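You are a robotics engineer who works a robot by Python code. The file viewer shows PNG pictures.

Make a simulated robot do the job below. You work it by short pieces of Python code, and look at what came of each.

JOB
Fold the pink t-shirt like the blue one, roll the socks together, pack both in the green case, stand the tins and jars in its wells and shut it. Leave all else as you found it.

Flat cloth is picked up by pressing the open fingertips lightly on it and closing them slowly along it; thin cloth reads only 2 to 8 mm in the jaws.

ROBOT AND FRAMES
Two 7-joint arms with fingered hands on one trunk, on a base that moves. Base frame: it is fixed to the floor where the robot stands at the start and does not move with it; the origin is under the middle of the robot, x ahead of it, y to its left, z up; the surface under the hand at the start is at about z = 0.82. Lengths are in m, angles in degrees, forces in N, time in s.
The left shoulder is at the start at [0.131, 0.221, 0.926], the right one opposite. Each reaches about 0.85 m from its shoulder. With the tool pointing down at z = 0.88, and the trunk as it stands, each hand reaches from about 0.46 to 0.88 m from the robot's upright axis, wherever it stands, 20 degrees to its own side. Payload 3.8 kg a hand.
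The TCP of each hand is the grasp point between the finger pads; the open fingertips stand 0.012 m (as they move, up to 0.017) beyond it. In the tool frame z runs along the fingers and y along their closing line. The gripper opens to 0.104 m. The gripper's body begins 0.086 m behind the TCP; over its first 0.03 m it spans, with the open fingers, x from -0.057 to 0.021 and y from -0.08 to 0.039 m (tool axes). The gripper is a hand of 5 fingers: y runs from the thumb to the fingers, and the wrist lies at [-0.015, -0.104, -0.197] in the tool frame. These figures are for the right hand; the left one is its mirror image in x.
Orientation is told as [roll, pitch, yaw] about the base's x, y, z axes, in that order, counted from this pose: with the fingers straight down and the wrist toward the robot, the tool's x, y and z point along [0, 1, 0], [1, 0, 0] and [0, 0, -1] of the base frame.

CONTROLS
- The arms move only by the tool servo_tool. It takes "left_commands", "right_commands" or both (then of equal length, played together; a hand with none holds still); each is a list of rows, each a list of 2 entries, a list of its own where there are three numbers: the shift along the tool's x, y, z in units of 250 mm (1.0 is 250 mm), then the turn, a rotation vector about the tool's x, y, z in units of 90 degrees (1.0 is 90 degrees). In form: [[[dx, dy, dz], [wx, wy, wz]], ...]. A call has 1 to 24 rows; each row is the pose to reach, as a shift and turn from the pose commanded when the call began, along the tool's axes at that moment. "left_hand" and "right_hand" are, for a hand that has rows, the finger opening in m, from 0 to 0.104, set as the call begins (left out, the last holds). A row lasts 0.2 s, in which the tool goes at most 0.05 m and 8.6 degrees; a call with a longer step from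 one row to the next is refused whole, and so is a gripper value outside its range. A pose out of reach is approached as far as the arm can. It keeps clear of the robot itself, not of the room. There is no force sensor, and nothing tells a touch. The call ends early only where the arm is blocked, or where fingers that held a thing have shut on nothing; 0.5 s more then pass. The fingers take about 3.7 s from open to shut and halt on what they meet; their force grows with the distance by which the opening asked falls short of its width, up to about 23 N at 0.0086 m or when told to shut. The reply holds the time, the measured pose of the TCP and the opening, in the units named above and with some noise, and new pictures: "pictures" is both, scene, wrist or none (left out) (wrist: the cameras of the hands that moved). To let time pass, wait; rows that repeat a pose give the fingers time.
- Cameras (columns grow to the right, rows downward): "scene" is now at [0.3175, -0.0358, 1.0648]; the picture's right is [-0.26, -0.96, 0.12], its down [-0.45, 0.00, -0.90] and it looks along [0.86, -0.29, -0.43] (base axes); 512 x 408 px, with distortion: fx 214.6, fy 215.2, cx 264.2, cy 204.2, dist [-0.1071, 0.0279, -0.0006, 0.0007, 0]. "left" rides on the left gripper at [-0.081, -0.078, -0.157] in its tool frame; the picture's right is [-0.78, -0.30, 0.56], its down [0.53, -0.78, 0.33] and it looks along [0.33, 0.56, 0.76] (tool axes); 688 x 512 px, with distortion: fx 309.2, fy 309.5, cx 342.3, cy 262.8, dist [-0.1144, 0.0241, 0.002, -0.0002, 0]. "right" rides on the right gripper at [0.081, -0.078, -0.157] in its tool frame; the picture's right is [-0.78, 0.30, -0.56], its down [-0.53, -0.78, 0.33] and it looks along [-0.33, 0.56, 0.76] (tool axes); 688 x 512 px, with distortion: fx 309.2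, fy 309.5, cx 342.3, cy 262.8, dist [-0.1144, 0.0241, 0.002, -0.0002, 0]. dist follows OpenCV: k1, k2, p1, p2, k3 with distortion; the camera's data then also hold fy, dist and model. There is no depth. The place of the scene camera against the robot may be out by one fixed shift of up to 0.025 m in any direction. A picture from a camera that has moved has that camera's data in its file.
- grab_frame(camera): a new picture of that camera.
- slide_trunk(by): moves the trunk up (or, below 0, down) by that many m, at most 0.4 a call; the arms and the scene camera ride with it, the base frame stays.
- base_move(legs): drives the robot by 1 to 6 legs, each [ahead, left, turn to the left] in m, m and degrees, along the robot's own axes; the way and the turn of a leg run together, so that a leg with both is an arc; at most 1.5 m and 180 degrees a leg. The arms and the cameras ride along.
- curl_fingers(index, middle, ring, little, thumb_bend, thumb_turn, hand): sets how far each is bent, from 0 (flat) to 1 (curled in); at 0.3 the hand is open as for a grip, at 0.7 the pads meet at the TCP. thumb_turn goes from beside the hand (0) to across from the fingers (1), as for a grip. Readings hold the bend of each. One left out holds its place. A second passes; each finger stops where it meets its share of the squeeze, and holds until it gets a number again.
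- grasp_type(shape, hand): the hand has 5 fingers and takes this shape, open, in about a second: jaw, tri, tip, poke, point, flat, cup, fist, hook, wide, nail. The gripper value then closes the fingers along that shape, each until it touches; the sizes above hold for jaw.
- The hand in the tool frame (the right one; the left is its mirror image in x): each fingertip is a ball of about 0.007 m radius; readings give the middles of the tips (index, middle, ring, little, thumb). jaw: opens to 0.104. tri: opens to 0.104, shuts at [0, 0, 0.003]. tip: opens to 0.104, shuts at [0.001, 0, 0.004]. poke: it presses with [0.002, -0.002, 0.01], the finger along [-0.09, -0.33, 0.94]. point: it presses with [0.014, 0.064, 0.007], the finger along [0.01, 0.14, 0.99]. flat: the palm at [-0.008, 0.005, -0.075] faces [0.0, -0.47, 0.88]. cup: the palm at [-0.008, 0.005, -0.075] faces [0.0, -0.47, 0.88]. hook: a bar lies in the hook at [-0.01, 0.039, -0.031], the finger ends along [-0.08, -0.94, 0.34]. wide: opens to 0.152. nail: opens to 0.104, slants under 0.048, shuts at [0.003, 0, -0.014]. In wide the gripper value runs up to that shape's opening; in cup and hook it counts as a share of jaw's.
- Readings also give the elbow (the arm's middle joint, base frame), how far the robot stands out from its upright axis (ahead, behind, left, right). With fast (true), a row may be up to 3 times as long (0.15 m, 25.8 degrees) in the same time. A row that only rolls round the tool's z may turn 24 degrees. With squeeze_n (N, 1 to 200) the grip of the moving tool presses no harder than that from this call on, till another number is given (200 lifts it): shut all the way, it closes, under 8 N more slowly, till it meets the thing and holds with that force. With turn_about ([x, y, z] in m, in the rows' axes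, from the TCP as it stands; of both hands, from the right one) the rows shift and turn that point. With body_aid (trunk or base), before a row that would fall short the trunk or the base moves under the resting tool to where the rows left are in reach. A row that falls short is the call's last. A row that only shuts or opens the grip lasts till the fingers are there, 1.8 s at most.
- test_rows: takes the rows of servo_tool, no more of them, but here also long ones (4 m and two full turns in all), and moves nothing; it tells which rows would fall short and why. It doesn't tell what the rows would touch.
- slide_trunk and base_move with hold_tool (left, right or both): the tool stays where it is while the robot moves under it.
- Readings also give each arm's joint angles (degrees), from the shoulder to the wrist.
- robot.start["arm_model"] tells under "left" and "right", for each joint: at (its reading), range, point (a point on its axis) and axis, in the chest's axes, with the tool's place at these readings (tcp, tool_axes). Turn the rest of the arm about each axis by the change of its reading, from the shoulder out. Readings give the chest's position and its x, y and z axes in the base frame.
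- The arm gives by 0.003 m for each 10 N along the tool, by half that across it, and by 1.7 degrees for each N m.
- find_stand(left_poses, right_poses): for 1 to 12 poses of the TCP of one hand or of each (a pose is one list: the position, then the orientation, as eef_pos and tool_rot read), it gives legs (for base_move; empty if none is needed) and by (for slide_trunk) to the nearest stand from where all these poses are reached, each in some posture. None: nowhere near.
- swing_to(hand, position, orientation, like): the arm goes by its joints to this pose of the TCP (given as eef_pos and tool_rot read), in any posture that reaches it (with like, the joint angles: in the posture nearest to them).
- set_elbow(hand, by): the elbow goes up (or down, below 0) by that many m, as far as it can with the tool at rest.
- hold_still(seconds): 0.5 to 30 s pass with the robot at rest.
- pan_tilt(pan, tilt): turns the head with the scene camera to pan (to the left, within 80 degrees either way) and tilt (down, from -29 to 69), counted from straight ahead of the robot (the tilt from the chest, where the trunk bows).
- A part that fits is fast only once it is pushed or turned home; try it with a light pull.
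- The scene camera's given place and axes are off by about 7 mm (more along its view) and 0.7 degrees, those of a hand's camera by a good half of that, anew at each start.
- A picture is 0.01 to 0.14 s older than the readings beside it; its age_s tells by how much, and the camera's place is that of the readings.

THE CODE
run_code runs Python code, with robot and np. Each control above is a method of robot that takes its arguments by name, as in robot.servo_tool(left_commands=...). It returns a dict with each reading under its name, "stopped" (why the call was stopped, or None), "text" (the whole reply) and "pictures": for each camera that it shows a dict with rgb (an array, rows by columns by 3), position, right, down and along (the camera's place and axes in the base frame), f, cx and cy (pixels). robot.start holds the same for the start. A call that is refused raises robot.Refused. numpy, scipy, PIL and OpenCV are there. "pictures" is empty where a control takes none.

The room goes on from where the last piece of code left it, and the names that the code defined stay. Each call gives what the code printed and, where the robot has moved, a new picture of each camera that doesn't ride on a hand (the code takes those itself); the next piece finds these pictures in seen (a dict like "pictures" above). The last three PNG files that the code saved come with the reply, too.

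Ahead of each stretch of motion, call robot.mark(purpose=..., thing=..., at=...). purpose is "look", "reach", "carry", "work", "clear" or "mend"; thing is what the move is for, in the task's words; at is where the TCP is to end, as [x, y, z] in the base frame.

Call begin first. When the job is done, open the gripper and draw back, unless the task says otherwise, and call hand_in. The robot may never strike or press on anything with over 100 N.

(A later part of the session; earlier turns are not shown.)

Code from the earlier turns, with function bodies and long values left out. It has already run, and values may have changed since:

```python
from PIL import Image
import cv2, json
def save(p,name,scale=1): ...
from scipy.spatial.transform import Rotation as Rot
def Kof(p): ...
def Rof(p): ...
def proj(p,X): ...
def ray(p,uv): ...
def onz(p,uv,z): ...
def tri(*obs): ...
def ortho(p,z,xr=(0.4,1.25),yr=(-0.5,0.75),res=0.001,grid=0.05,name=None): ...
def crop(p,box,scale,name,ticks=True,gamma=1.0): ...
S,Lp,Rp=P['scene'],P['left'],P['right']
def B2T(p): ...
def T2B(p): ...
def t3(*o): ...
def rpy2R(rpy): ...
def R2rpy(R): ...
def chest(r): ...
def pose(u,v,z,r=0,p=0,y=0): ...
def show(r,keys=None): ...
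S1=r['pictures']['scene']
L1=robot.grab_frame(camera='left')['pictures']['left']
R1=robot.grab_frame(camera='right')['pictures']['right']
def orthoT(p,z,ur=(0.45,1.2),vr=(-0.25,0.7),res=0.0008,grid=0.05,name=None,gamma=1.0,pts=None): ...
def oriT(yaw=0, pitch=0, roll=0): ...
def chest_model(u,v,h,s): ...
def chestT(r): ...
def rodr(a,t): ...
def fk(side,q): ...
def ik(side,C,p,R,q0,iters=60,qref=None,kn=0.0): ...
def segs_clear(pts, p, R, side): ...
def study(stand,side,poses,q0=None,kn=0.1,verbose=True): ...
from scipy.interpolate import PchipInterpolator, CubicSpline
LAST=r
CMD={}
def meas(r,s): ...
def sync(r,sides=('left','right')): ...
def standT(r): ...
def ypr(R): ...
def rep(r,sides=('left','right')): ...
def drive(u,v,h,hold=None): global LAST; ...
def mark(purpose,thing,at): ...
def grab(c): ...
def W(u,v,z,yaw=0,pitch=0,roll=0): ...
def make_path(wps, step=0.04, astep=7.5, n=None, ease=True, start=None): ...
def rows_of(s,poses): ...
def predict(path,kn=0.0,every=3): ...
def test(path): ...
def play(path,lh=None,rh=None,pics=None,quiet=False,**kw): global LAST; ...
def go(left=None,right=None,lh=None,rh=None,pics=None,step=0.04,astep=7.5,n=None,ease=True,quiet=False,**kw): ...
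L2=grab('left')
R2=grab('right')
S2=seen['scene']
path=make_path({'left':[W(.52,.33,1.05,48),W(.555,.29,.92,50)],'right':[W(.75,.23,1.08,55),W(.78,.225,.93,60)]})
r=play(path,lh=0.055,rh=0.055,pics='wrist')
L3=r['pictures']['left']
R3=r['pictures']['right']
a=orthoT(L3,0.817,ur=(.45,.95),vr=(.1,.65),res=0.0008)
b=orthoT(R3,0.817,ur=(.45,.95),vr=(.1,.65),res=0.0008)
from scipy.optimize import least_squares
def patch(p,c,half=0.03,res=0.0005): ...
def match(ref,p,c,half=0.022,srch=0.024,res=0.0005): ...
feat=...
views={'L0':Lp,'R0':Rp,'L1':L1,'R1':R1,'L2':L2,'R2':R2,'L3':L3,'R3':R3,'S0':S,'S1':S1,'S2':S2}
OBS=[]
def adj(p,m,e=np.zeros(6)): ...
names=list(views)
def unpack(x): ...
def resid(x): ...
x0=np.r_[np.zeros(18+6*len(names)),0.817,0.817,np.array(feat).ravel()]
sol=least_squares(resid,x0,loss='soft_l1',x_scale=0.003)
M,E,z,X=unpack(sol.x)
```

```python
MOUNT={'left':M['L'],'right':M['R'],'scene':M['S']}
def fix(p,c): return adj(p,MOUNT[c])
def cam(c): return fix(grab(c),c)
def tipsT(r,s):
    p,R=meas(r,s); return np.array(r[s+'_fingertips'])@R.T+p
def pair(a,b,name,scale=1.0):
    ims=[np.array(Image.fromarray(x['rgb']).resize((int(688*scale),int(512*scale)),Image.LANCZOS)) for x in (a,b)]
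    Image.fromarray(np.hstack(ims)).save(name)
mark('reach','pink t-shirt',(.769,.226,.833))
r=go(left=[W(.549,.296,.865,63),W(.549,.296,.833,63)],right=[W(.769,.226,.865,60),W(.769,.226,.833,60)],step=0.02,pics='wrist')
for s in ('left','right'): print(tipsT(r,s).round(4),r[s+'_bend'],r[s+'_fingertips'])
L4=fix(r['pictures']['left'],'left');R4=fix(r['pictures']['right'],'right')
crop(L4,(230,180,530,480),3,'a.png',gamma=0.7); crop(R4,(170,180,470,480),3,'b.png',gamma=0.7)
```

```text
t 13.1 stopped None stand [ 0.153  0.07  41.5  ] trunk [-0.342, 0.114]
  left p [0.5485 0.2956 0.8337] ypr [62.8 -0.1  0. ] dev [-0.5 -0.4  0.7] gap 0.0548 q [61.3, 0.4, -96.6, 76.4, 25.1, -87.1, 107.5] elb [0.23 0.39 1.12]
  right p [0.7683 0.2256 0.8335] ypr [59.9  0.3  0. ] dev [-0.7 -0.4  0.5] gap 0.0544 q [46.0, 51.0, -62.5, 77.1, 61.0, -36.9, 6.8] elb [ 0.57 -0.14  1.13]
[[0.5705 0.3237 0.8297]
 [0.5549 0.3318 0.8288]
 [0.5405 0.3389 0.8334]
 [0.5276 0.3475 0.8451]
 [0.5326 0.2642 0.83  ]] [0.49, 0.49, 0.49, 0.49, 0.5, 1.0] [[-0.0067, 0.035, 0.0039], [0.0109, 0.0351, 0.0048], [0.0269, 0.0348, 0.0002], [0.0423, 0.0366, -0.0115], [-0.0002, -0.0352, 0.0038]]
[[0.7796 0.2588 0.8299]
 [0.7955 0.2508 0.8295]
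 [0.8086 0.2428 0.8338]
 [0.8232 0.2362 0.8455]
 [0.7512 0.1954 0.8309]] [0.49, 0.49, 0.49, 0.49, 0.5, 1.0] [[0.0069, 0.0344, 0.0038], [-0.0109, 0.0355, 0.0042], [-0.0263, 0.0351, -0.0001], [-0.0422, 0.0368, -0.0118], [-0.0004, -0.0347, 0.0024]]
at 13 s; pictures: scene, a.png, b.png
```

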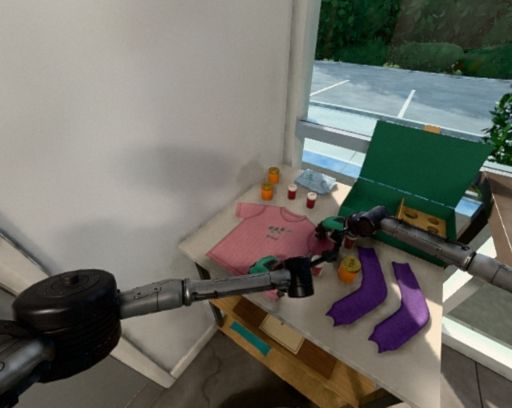

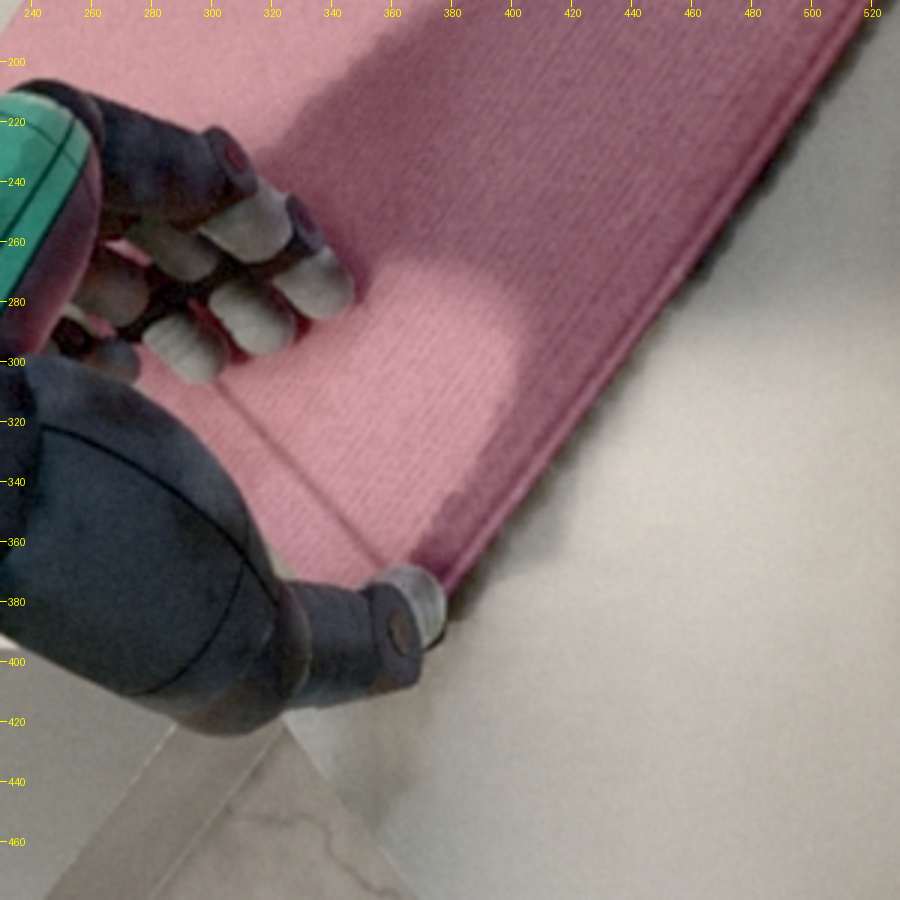

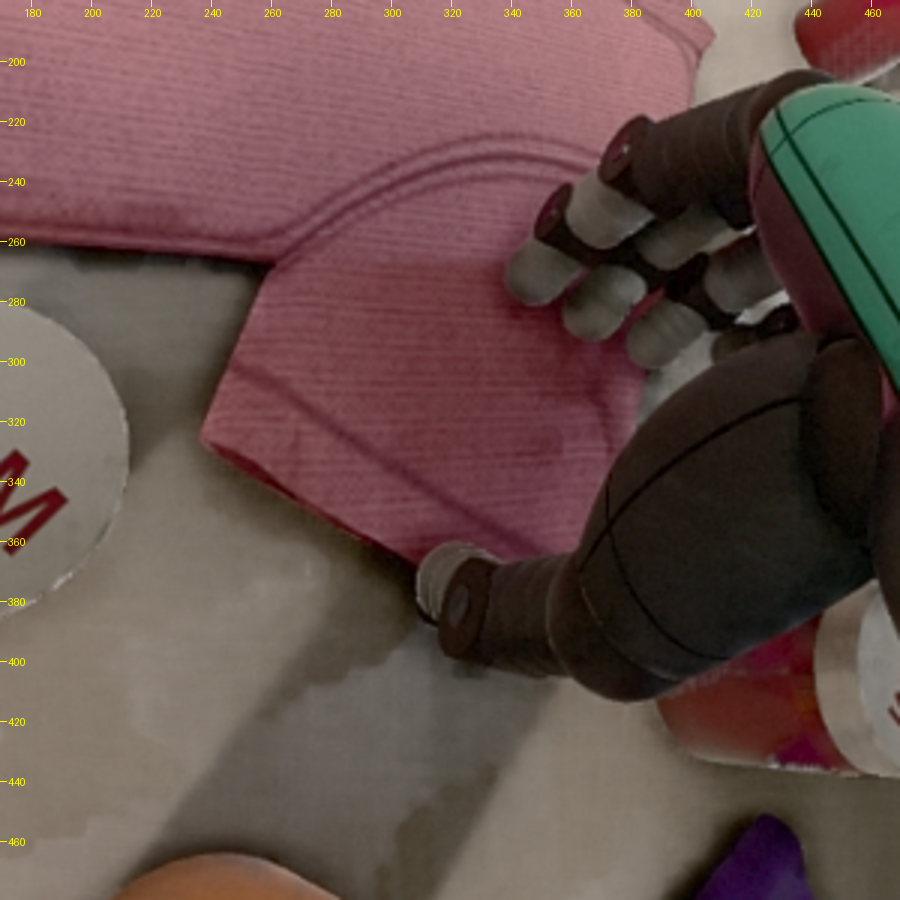

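```python
mark('work','pink t-shirt',(.769,.226,.830))
r=go(left=[W(.549,.296,.830,63)],right=[W(.769,.226,.830,60)],n=1,pics='wrist')
for s in ('left','right'): print(r[s+'_bend'],r[s+'_fingertips'])
L5=fix(r['pictures']['left'],'left');R5=fix(r['pictures']['right'],'right')
a=np.hstack([L5['rgb'][200:450,230:480],R5['rgb'][200:450,220:470]])
Image.fromarray((255*(a/255.)**0.7).astype(np.uint8)).resize((1250,625),Image.BICUBIC).save('a.png')
```

```text
t 13.8 stopped None stand [ 0.153  0.07  41.5  ] trunk [-0.342, 0.114]
  left p [0.5488 0.2956 0.8324] ypr [62.9  0.3 -0.1] dev [-0.2 -0.4  2.4] gap 0.0548 q [61.1, 0.2, -96.8, 75.9, 24.5, -86.9, 107.6] elb [0.23 0.39 1.12]
  right p [0.7684 0.2253 0.8315] ypr [59.8  0.4  0. ] dev [-0.6 -0.7  1.5] gap 0.0544 q [45.8, 50.8, -62.6, 76.6, 61.0, -36.6, 6.6] elb [ 0.57 -0.14  1.13]
[0.49, 0.49, 0.49, 0.49, 0.5, 1.0] [[-0.0062, 0.0341, 0.0038], [0.0109, 0.0351, 0.0048], [0.0269, 0.0348, 0.0002], [0.0423, 0.0366, -0.0115], [-0.0002, -0.0352, 0.0038]]
[0.49, 0.49, 0.49, 0.49, 0.5, 1.0] [[0.0069, 0.0344, 0.0038], [-0.0109, 0.0355, 0.0042], [-0.0263, 0.0351, -0.0001], [-0.0422, 0.0368, -0.0118], [-0.0004, -0.0347, 0.0024]]
at 14 s; pictures: scene, a.png
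```

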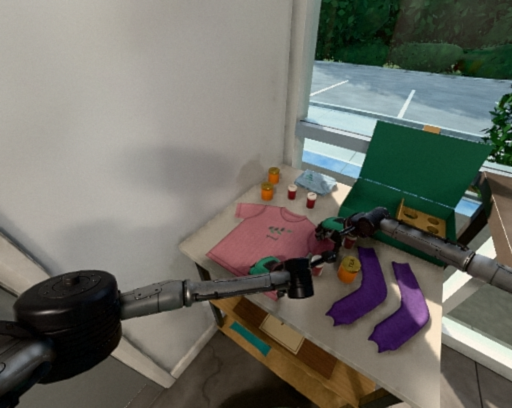

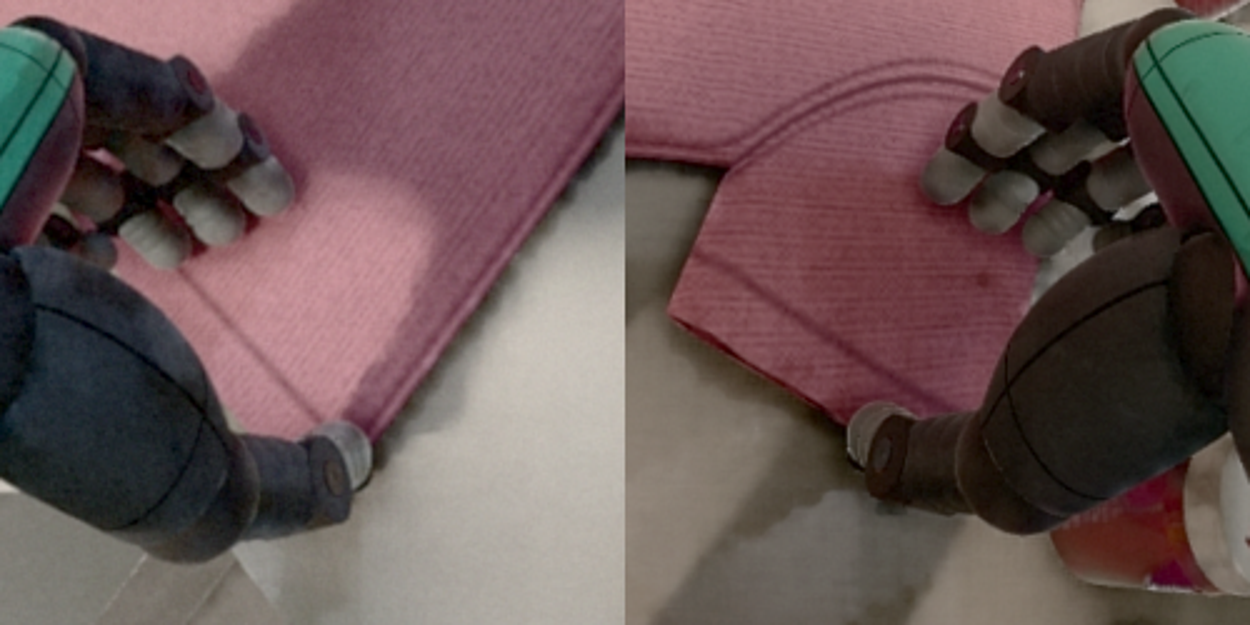

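```python
def dvec(yaw): return np.array([np.cos(np.radians(yaw)),np.sin(np.radians(yaw)),0])
def closeview(r,name='a.png',g=0.7):
    a=fix(r['pictures']['left'],'left'); b=fix(r['pictures']['right'],'right')
    im=np.hstack([a['rgb'][170:470,210:510],b['rgb'][170:470,190:490]])
    Image.fromarray((255*(im/255.)**g).astype(np.uint8)).resize((1320,660),Image.BICUBIC).save(name); return a,b
pl,Rl=CMD['left']; pr,Rr=CMD['right']
r=go(left=[(pl+0.016*dvec(63),Rl)],right=[(pr+0.016*dvec(60)+[0,0,-0.0005],Rr)],n=11,ease=False,lh=0.0,rh=0.0,pics='wrist')
for s in ('left','right'): print(r[s+'_bend'],r[s+'_fingertips'])
_=closeview(r)
```

```text
t 16.5 stopped None stand [ 0.153  0.07  41.5  ] trunk [-0.342, 0.114]
  left p [0.5557 0.3092 0.8327] ypr [62.8  0.1 -0.1] dev [-0.6 -1.1  2.7] gap 0.0 q [61.5, 0.6, -95.9, 74.1, 25.0, -85.2, 105.8] elb [0.23 0.39 1.12]
  right p [0.7759 0.2396 0.8326] ypr [59.8  0.4  0. ] dev [-1.1 -0.2  3.1] gap 0.0 q [47.6, 47.6, -62.5, 72.4, 62.0, -37.3, 4.4] elb [ 0.57 -0.12  1.13]
[0.7, 0.71, 0.72, 0.72, 0.7, 1.0] [[-0.0076, 0.0017, 0.0037], [0.0107, 0.0038, 0.0034], [0.0267, 0.0004, 0.0009], [0.0418, 0.0012, -0.0135], [-0.0018, -0.0143, 0.0034]]
[0.7, 0.71, 0.71, 0.72, 0.7, 1.0] [[0.0054, 0.0011, 0.004], [-0.012, 0.0033, 0.0055], [-0.0278, -0.0001, 0.0015], [-0.042, 0.0022, -0.0122], [-0.0011, -0.0138, 0.0038]]
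at 17 s; pictures: scene, a.png
```

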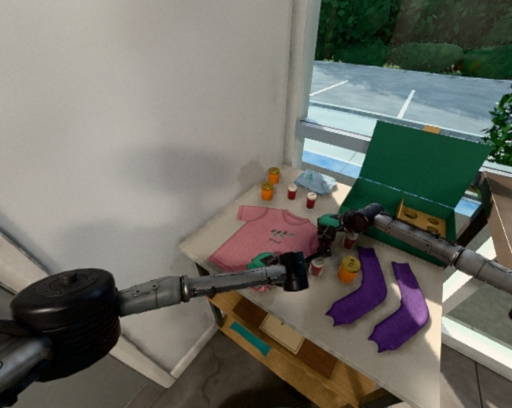

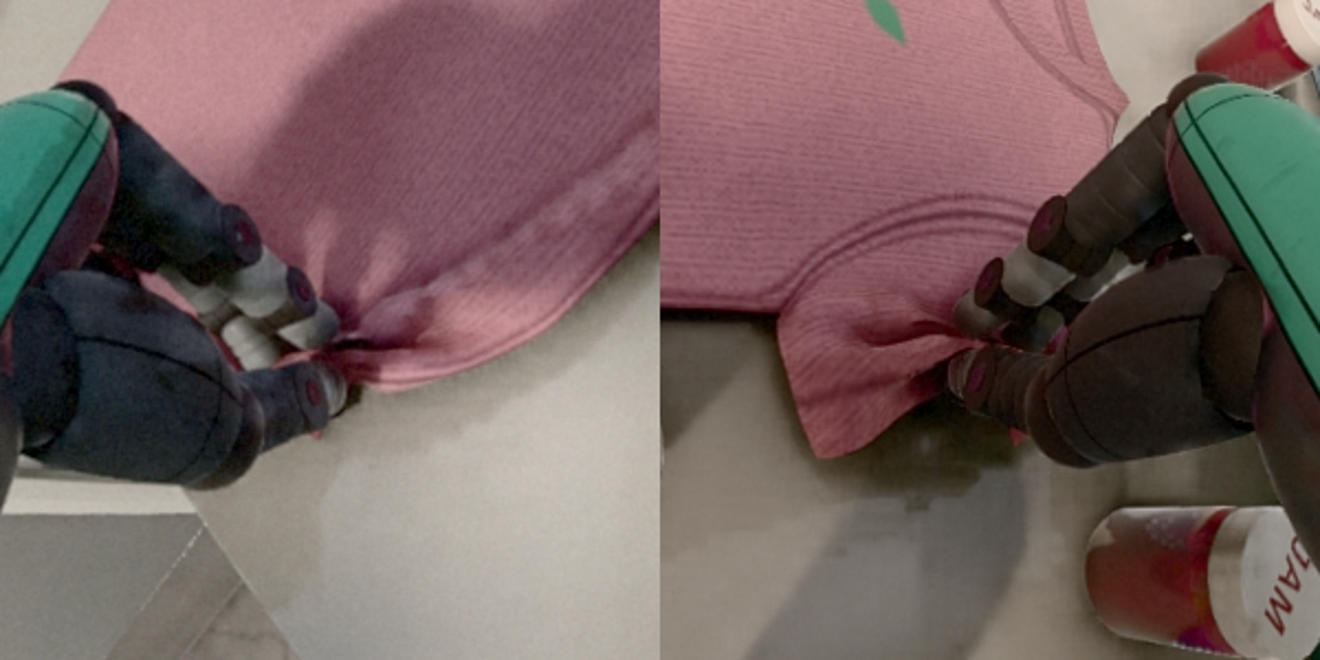

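```python
mark('work','pink t-shirt',(.778,.26,.90))
r=go(left=[W(.556,.312,.85,63),W(.554,.325,.885,63)],right=[W(.777,.243,.85,60),W(.778,.262,.905,60)],step=0.02,pics='wrist')
for s in ('left','right'): print(r[s+'_bend'],r[s+'_fingertips'])
a,b=fix(r['pictures']['left'],'left'),fix(r['pictures']['right'],'right')
save(a,'a.png',1.6); save(b,'b.png',1.6)
```

```text
t 18.3 stopped None stand [ 0.153  0.07  41.5  ] trunk [-0.342, 0.114]
  left p [0.5537 0.3251 0.8857] ypr [62.9  0.1  0. ] dev [-0.3  0.1  0.7] gap 0.0 q [65.2, 4.9, -91.8, 82.1, 27.5, -90.5, 103.0] elb [0.22 0.42 1.14]
  right p [0.7769 0.2621 0.9057] ypr [59.8 -0.   0.2] dev [-1.1  0.1  0.7] gap 0.0 q [54.2, 49.1, -61.8, 78.3, 62.2, -46.5, 8.5] elb [ 0.58 -0.12  1.15]
[0.69, 0.71, 0.72, 0.72, 0.7, 1.0] [[-0.0058, 0.0037, 0.0038], [0.0106, 0.0032, 0.005], [0.0267, 0.0004, 0.0009], [0.0418, 0.0012, -0.0135], [-0.0002, -0.0123, 0.0041]]
[0.7, 0.71, 0.72, 0.72, 0.69, 1.0] [[0.0061, 0.0018, 0.0041], [-0.011, 0.0027, 0.0044], [-0.0264, -0.0005, 0.0003], [-0.0422, 0.001, -0.0118], [-0.0001, -0.0116, 0.0038]]
at 18 s; pictures: scene, a.png, b.png
```

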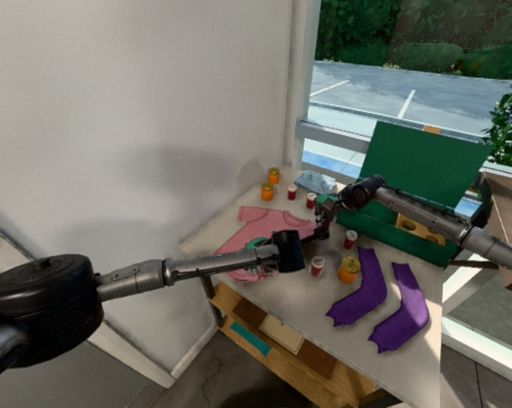

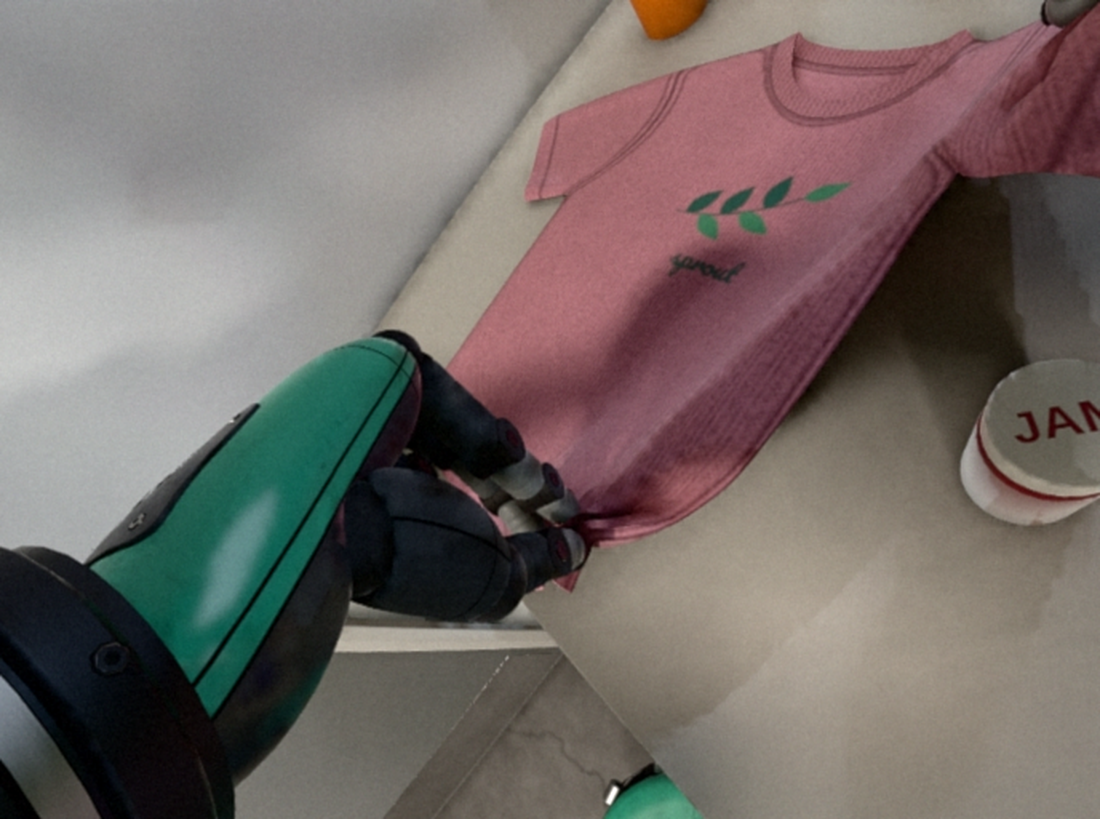

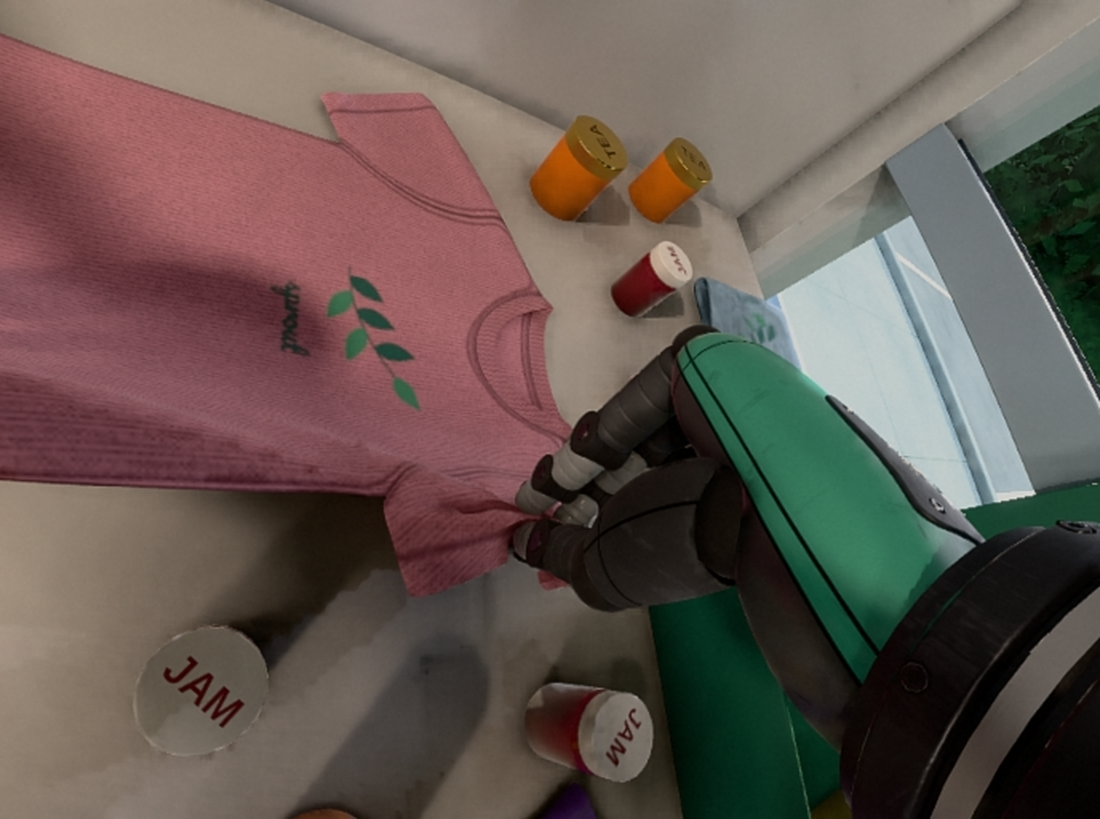

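```python
path=make_path({'left':[W(.548,.345,1.00,62,5),W(.538,.29,1.15,55,15)],'right':[W(.773,.34,1.06,62,5),W(.763,.29,1.215,62,15)]},step=0.03)
predict(path); test(path)
path2=make_path({'left':[W(.548,.345,1.00,62,5),W(.538,.29,1.15,55,15),W(.535,.25,1.13,50,15),W(.535,.31,1.05,55,15),W(.535,.50,.86,62,20)],'right':[W(.773,.34,1.06,62,5),W(.763,.29,1.215,62,15),W(.76,.25,1.195,62,15),W(.76,.31,1.115,62,15),W(.76,.50,.925,62,25)]},step=0.03)
predict(path2); test(path2)
```

```text
left 13 rows; err 0.000 min clr wall,counter,table [0.15 0.35 0.14] end q [  88.    4.  -80.  105.   36. -115.   97.] elb [0.25 0.43 1.26]
right 13 rows; err 0.000 min clr wall,counter,table [0.3  0.09 0.16] end q [ 75.  54. -50.  94.  70. -66.  13.] elb [ 0.6  -0.13  1.24]
every row is in reach
left fingertips at the last pose, as now bent (base frame): [[0.612, 0.069, 1.147], [0.604, 0.084, 1.147], [0.591, 0.095, 1.15], [0.581, 0.106, 1.163], [0.597, 0.066, 1.144]]
right fingertips at the last pose, as now bent (base frame): [[0.814, -0.004, 1.212], [0.825, -0.017, 1.212], [0.832, -0.031, 1.214], [0.841, -0.043, 1.228], [0.807, -0.017, 1.209]]
left 27 rows; err 0.000 min clr wall,counter,table [0.12 0.33 0.09] end q [  68.   20. -104.   81.   10.  -77.  110.] elb [0.17 0.47 1.15]
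right 27 rows; err 0.000 min clr wall,counter,table [0.17 0.09 0.15] end q [ 62.  13. -64.  41.  47. -17.  12.] elb [0.53 0.06 1.14]
every row is in reach
left fingertips at the last pose, as now bent (base frame): [[0.688, 0.267, 0.858], [0.678, 0.281, 0.858], [0.663, 0.29, 0.86], [0.651, 0.299, 0.873], [0.673, 0.263, 0.853]]
right fingertips at the last pose, as now bent (base frame): [[0.888, 0.193, 0.923], [0.9, 0.18, 0.923], [0.907, 0.166, 0.924], [0.914, 0.152, 0.937], [0.882, 0.181, 0.917]]
at 18 s; pictures: scene
```

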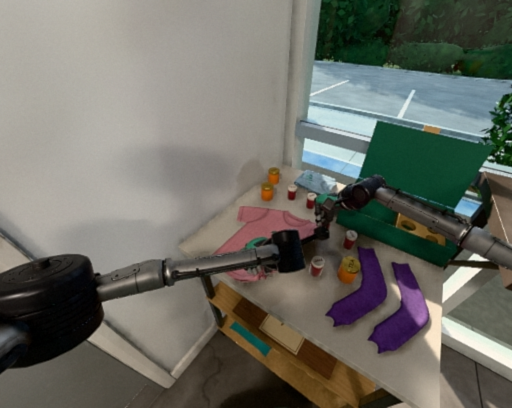

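```python
mark('work','pink t-shirt',(.763,.29,1.215))
path=make_path({'left':[W(.548,.345,1.00,58,5),W(.538,.29,1.15,47,18)],'right':[W(.773,.34,1.06,62,5),W(.763,.29,1.215,65,15)]},step=0.028)
predict(path)
r=play(path,pics='wrist')
a,b=fix(r['pictures']['left'],'left'),fix(r['pictures']['right'],'right')
save(a,'a.png',1.5); save(b,'b.png',1.5)
s=cam('scene'); crop(s,(150,80,450,380),3.5,'c.png',gamma=0.8)
```

```text
left 14 rows; err 0.000 min clr wall,counter,table [0.14 0.35 0.14] end q [  88.    8.  -81.  111.   33. -110.   92.] elb [0.23 0.45 1.25]
right 14 rows; err 0.000 min clr wall,counter,table [0.3  0.09 0.16] end q [ 75.  54. -49.  93.  73. -65.   9.] elb [ 0.6  -0.13  1.23]
t 21.8 stopped None stand [ 0.153  0.07  41.5  ] trunk [-0.342, 0.114]
  left p [0.5375 0.2898 1.151 ] ypr [46.9 18.  -0.1] dev [-0.5 -0.2  1. ] gap 0.0 q [96.0, 9.2, -87.5, 111.0, 40.7, -105.0, 98.9] elb [0.23 0.45 1.3 ]
  right p [0.7616 0.29   1.2155] ypr [64.9 14.9 -0.2] dev [-1.4  0.   0.5] gap 0.0 q [75.3, 54.7, -50.0, 93.1, 72.5, -65.1, 9.3] elb [ 0.6  -0.13  1.24]
at 23 s; pictures: scene, a.png, b.png, c.png
```

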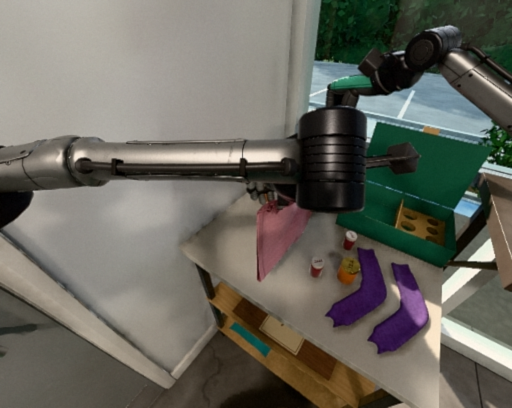

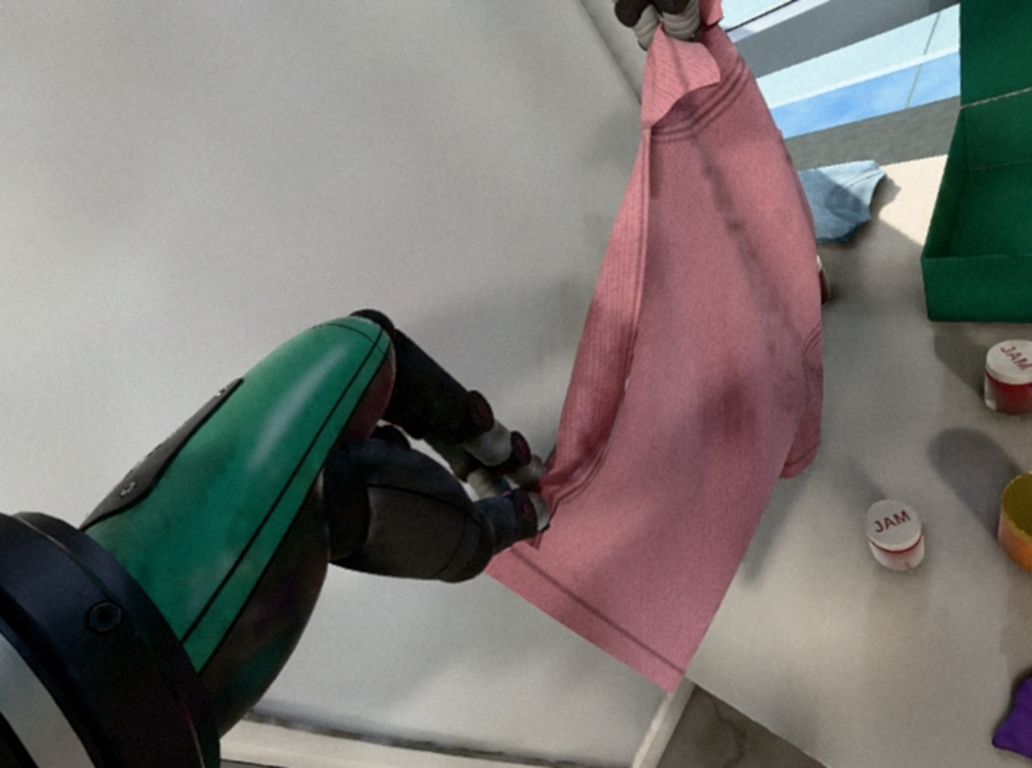

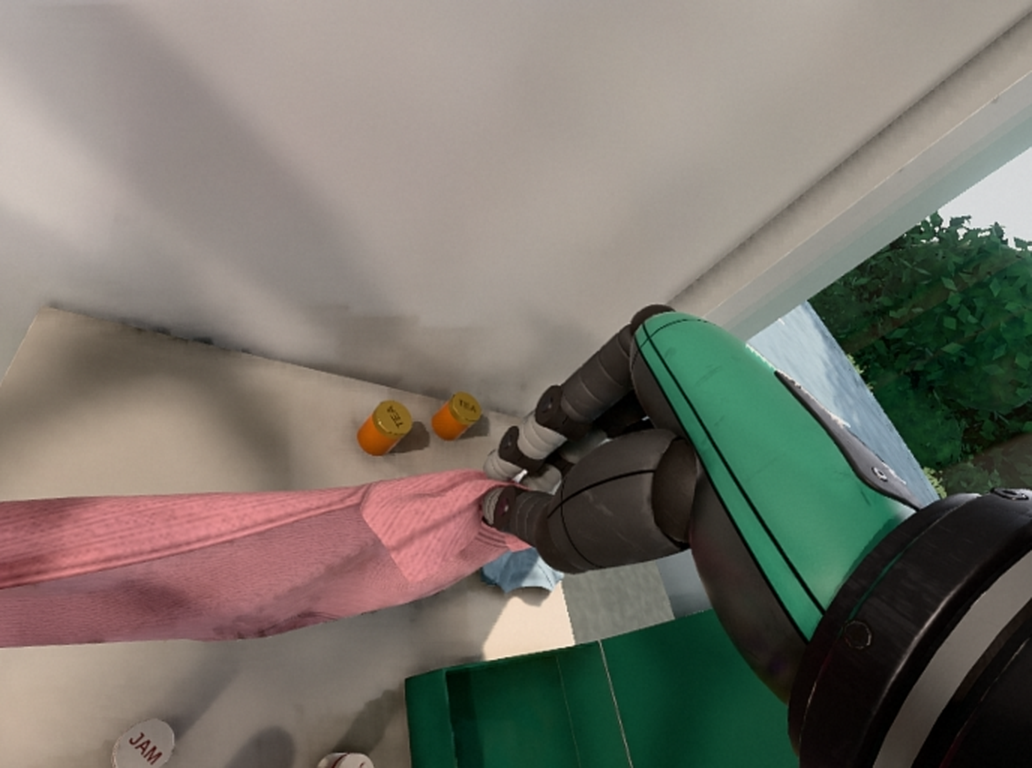

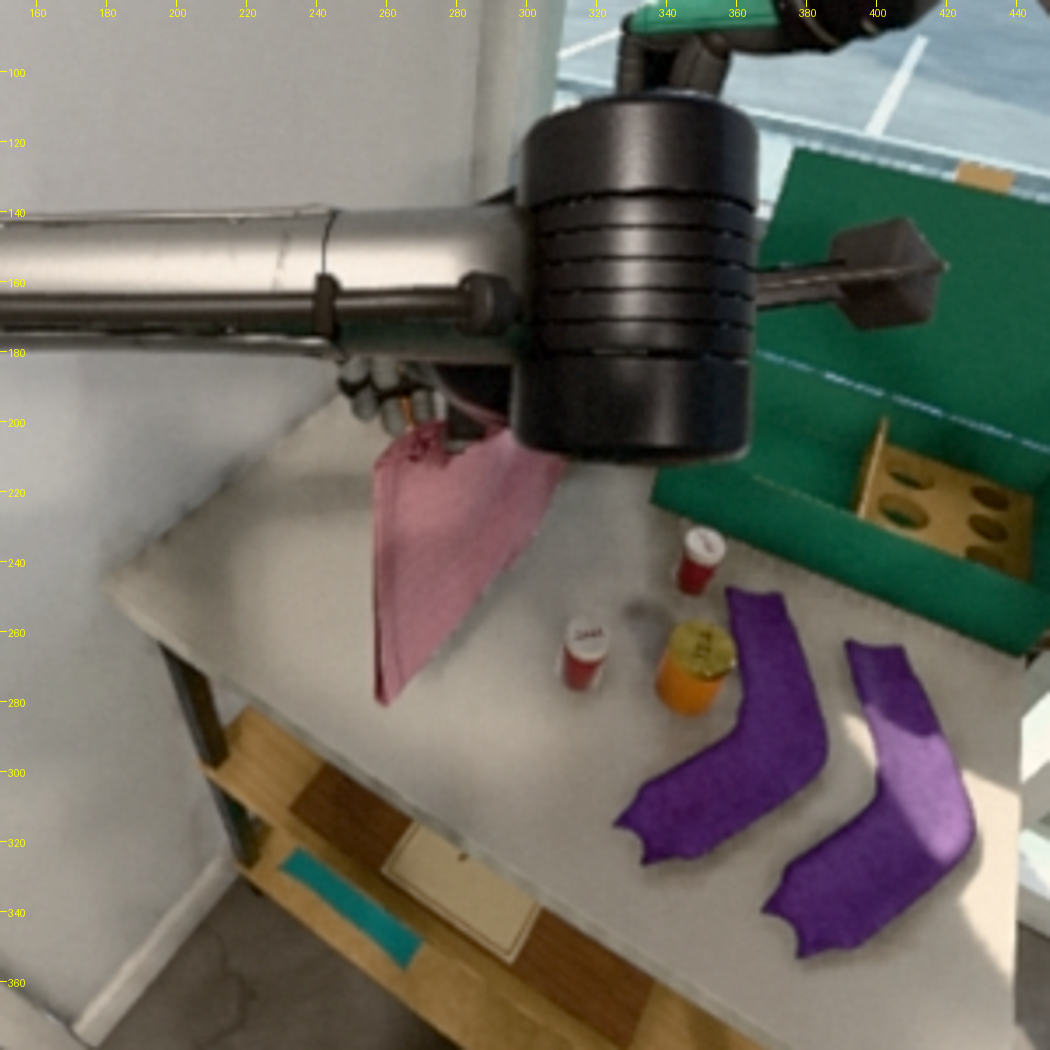

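```python
crop(a,(460,130,600,350),4.5,'a.png',gamma=0.8); crop(b,(60,330,300,470),4.5,'b.png',gamma=0.8)
print('hem corner',t3((a,(672/1.5,692/1.5)),(s,(259,281))))
def onv(p,uv,v):
    d=B2T(ray(p,uv)); o=B2T(p['position']); return (o+d*(v-o[1])/d[1]).round(3)
for v in (0.28,0.30,0.32): print(v,onv(a,(781/1.5,477/1.5),v),onv(a,(820/1.5,447/1.5),v))
```

```text
hem corner (array([0.4849, 0.2951, 0.9342]), [0.0053, 0.0053])
0.28 [0.66  0.28  0.922] [0.722 0.28  0.86 ]
0.3 [0.681 0.3   0.869] [0.753 0.3   0.798]
0.32 [0.703 0.32  0.816] [0.784 0.32  0.735]
at 23 s; pictures: a.png, b.png
```

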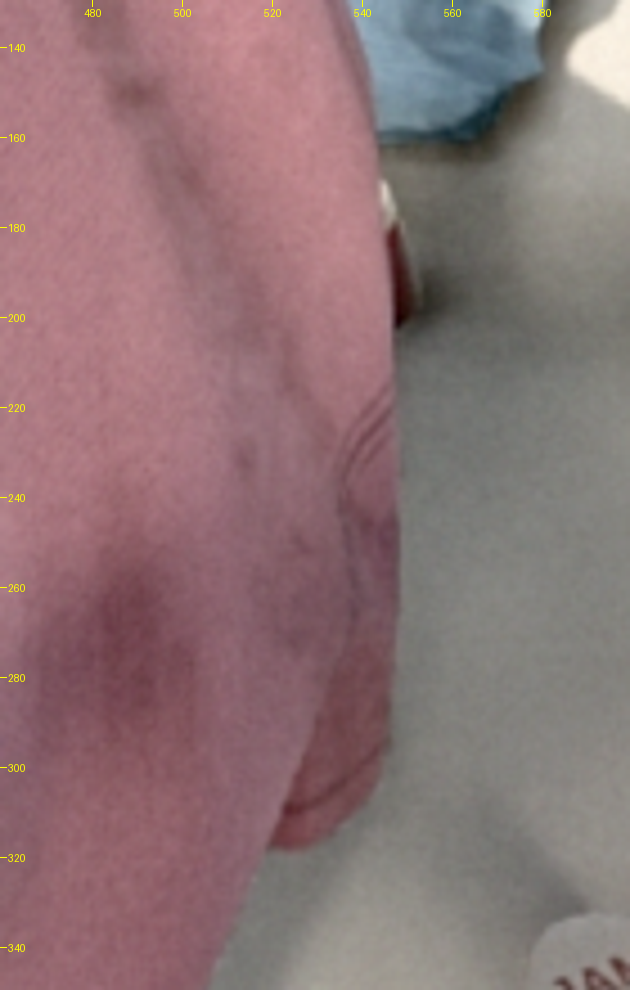

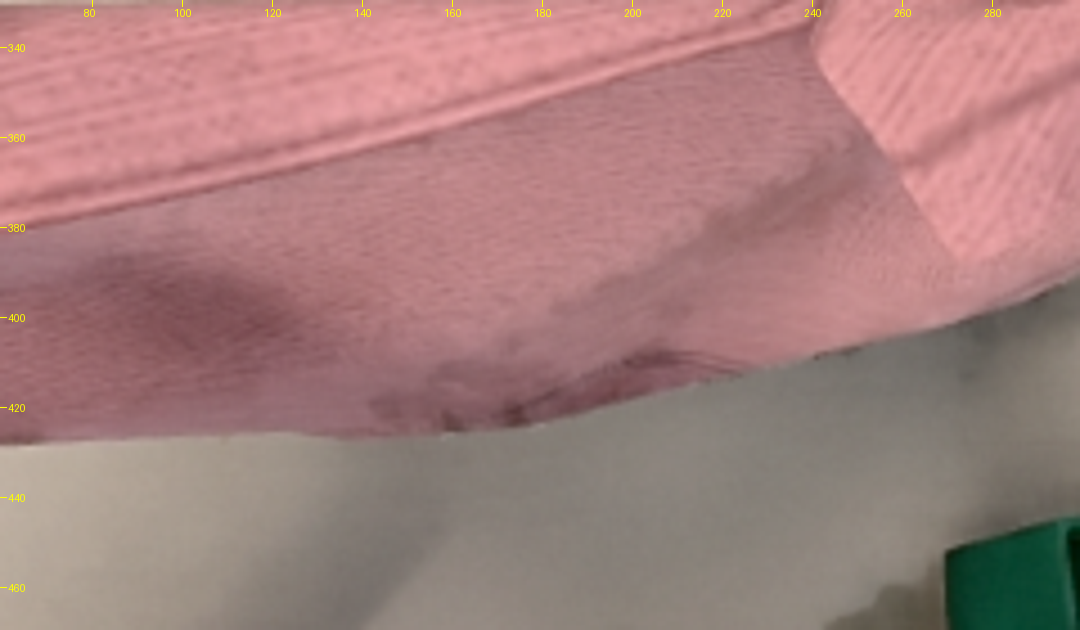

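```python
Lw=[W(.547,.225,1.15,38,18),W(.547,.27,1.115,42,15),W(.545,.33,1.06,50,12),W(.545,.44,.95,60,12),W(.545,.53,.868,65,15)]
Rw=[W(.772,.225,1.232,65,15),W(.772,.27,1.197,65,15),W(.77,.33,1.142,65,17),W(.77,.44,1.032,66,24),W(.77,.53,.95,66,30)]
path=make_path({'left':Lw,'right':Rw},step=0.028)
predict(path); test(path)
```

```text
left 19 rows; err 0.000 min clr wall,counter,table [0.11 0.34 0.1 ] end q [  74.   18. -106.   75.   22.  -71.  108.] elb [0.18 0.47 1.18]
right 19 rows; err 0.000 min clr wall,counter,table [0.15 0.12 0.17] end q [ 66.   3. -54.  21.  92. -14. -46.] elb [0.51 0.1  1.16]
every row is in reach
left fingertips at the last pose, as now bent (base frame): [[0.709, 0.292, 0.865], [0.697, 0.305, 0.865], [0.682, 0.313, 0.868], [0.67, 0.322, 0.882], [0.694, 0.286, 0.862]]
right fingertips at the last pose, as now bent (base frame): [[0.909, 0.218, 0.949], [0.921, 0.205, 0.948], [0.928, 0.191, 0.949], [0.936, 0.177, 0.962], [0.904, 0.205, 0.941]]
at 23 s; pictures: scene
```

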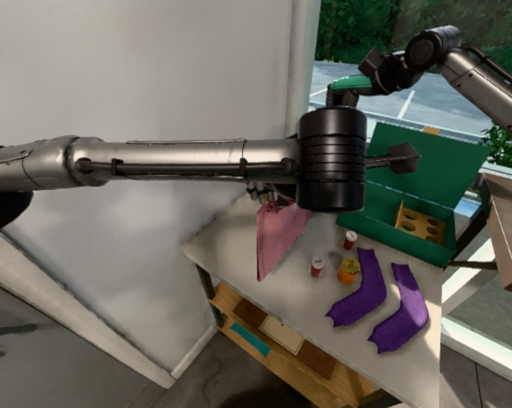

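```python
mark('work','pink t-shirt',(.77,.36,1.11))
r=go(left=Lw[:2]+[W(.545,.36,1.03,53,12)],right=Rw[:2]+[W(.77,.36,1.112,65,18)],step=0.025,pics='wrist')
a,b=fix(r['pictures']['left'],'left'),fix(r['pictures']['right'],'right')
save(a,'a.png',1.5); save(b,'b.png',1.2)
```

```text
t 25.9 stopped None stand [ 0.153  0.07  41.5  ] trunk [-0.342, 0.114]
  left p [0.5441 0.3592 1.0305] ypr [52.9 12.1  0.2] dev [-0.9 -0.8  0.5] gap 0.0 q [86.9, 15.5, -96.3, 103.9, 35.1, -93.9, 101.5] elb [0.2  0.47 1.24]
  right p [0.7688 0.3591 1.1125] ypr [65.1 17.9  0.1] dev [-1.2 -0.9  0.5] gap 0.0 q [66.8, 45.3, -53.8, 85.5, 62.0, -51.1, 10.2] elb [ 0.6  -0.09  1.19]
at 26 s; pictures: scene, a.png, b.png
```

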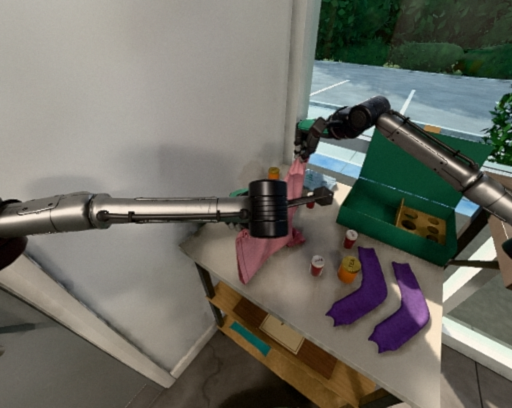

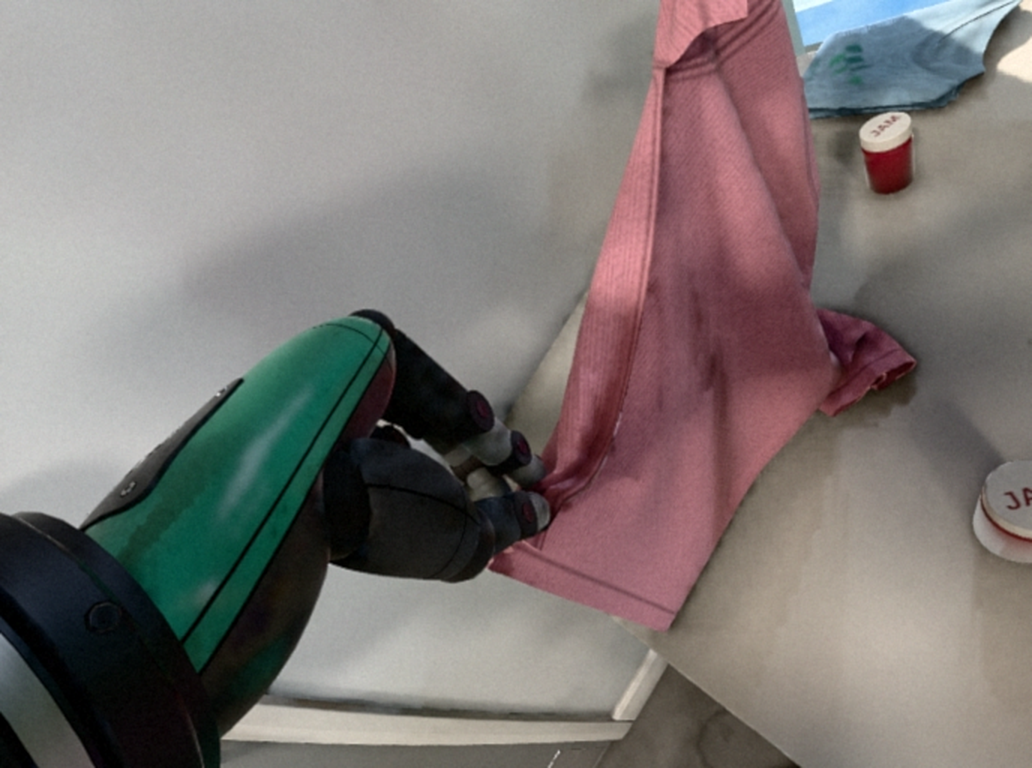

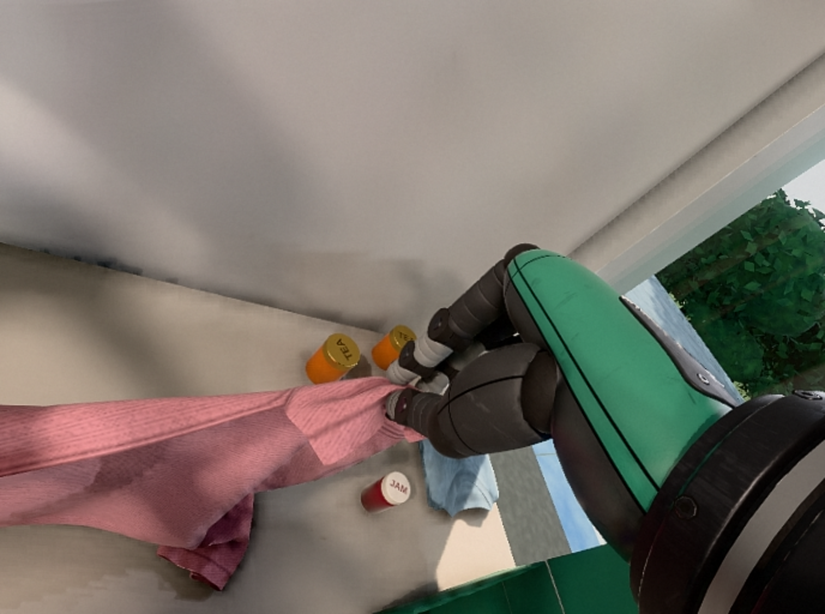

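```python
s=cam('scene')
x=orthoT(a,0.826,ur=(.45,.95),vr=(.15,.55),res=0.0007);y=orthoT(b,0.826,ur=(.45,.95),vr=(.15,.55),res=0.0007)
Image.fromarray(np.hstack([x,y])).save('a.png')
crop(b,(90,330,330,510),4.5,'b.png',gamma=0.7); crop(s,(220,130,340,300),6,'c.png',gamma=0.8)
```

```text
at 27 s; pictures: a.png, b.png, c.png
```

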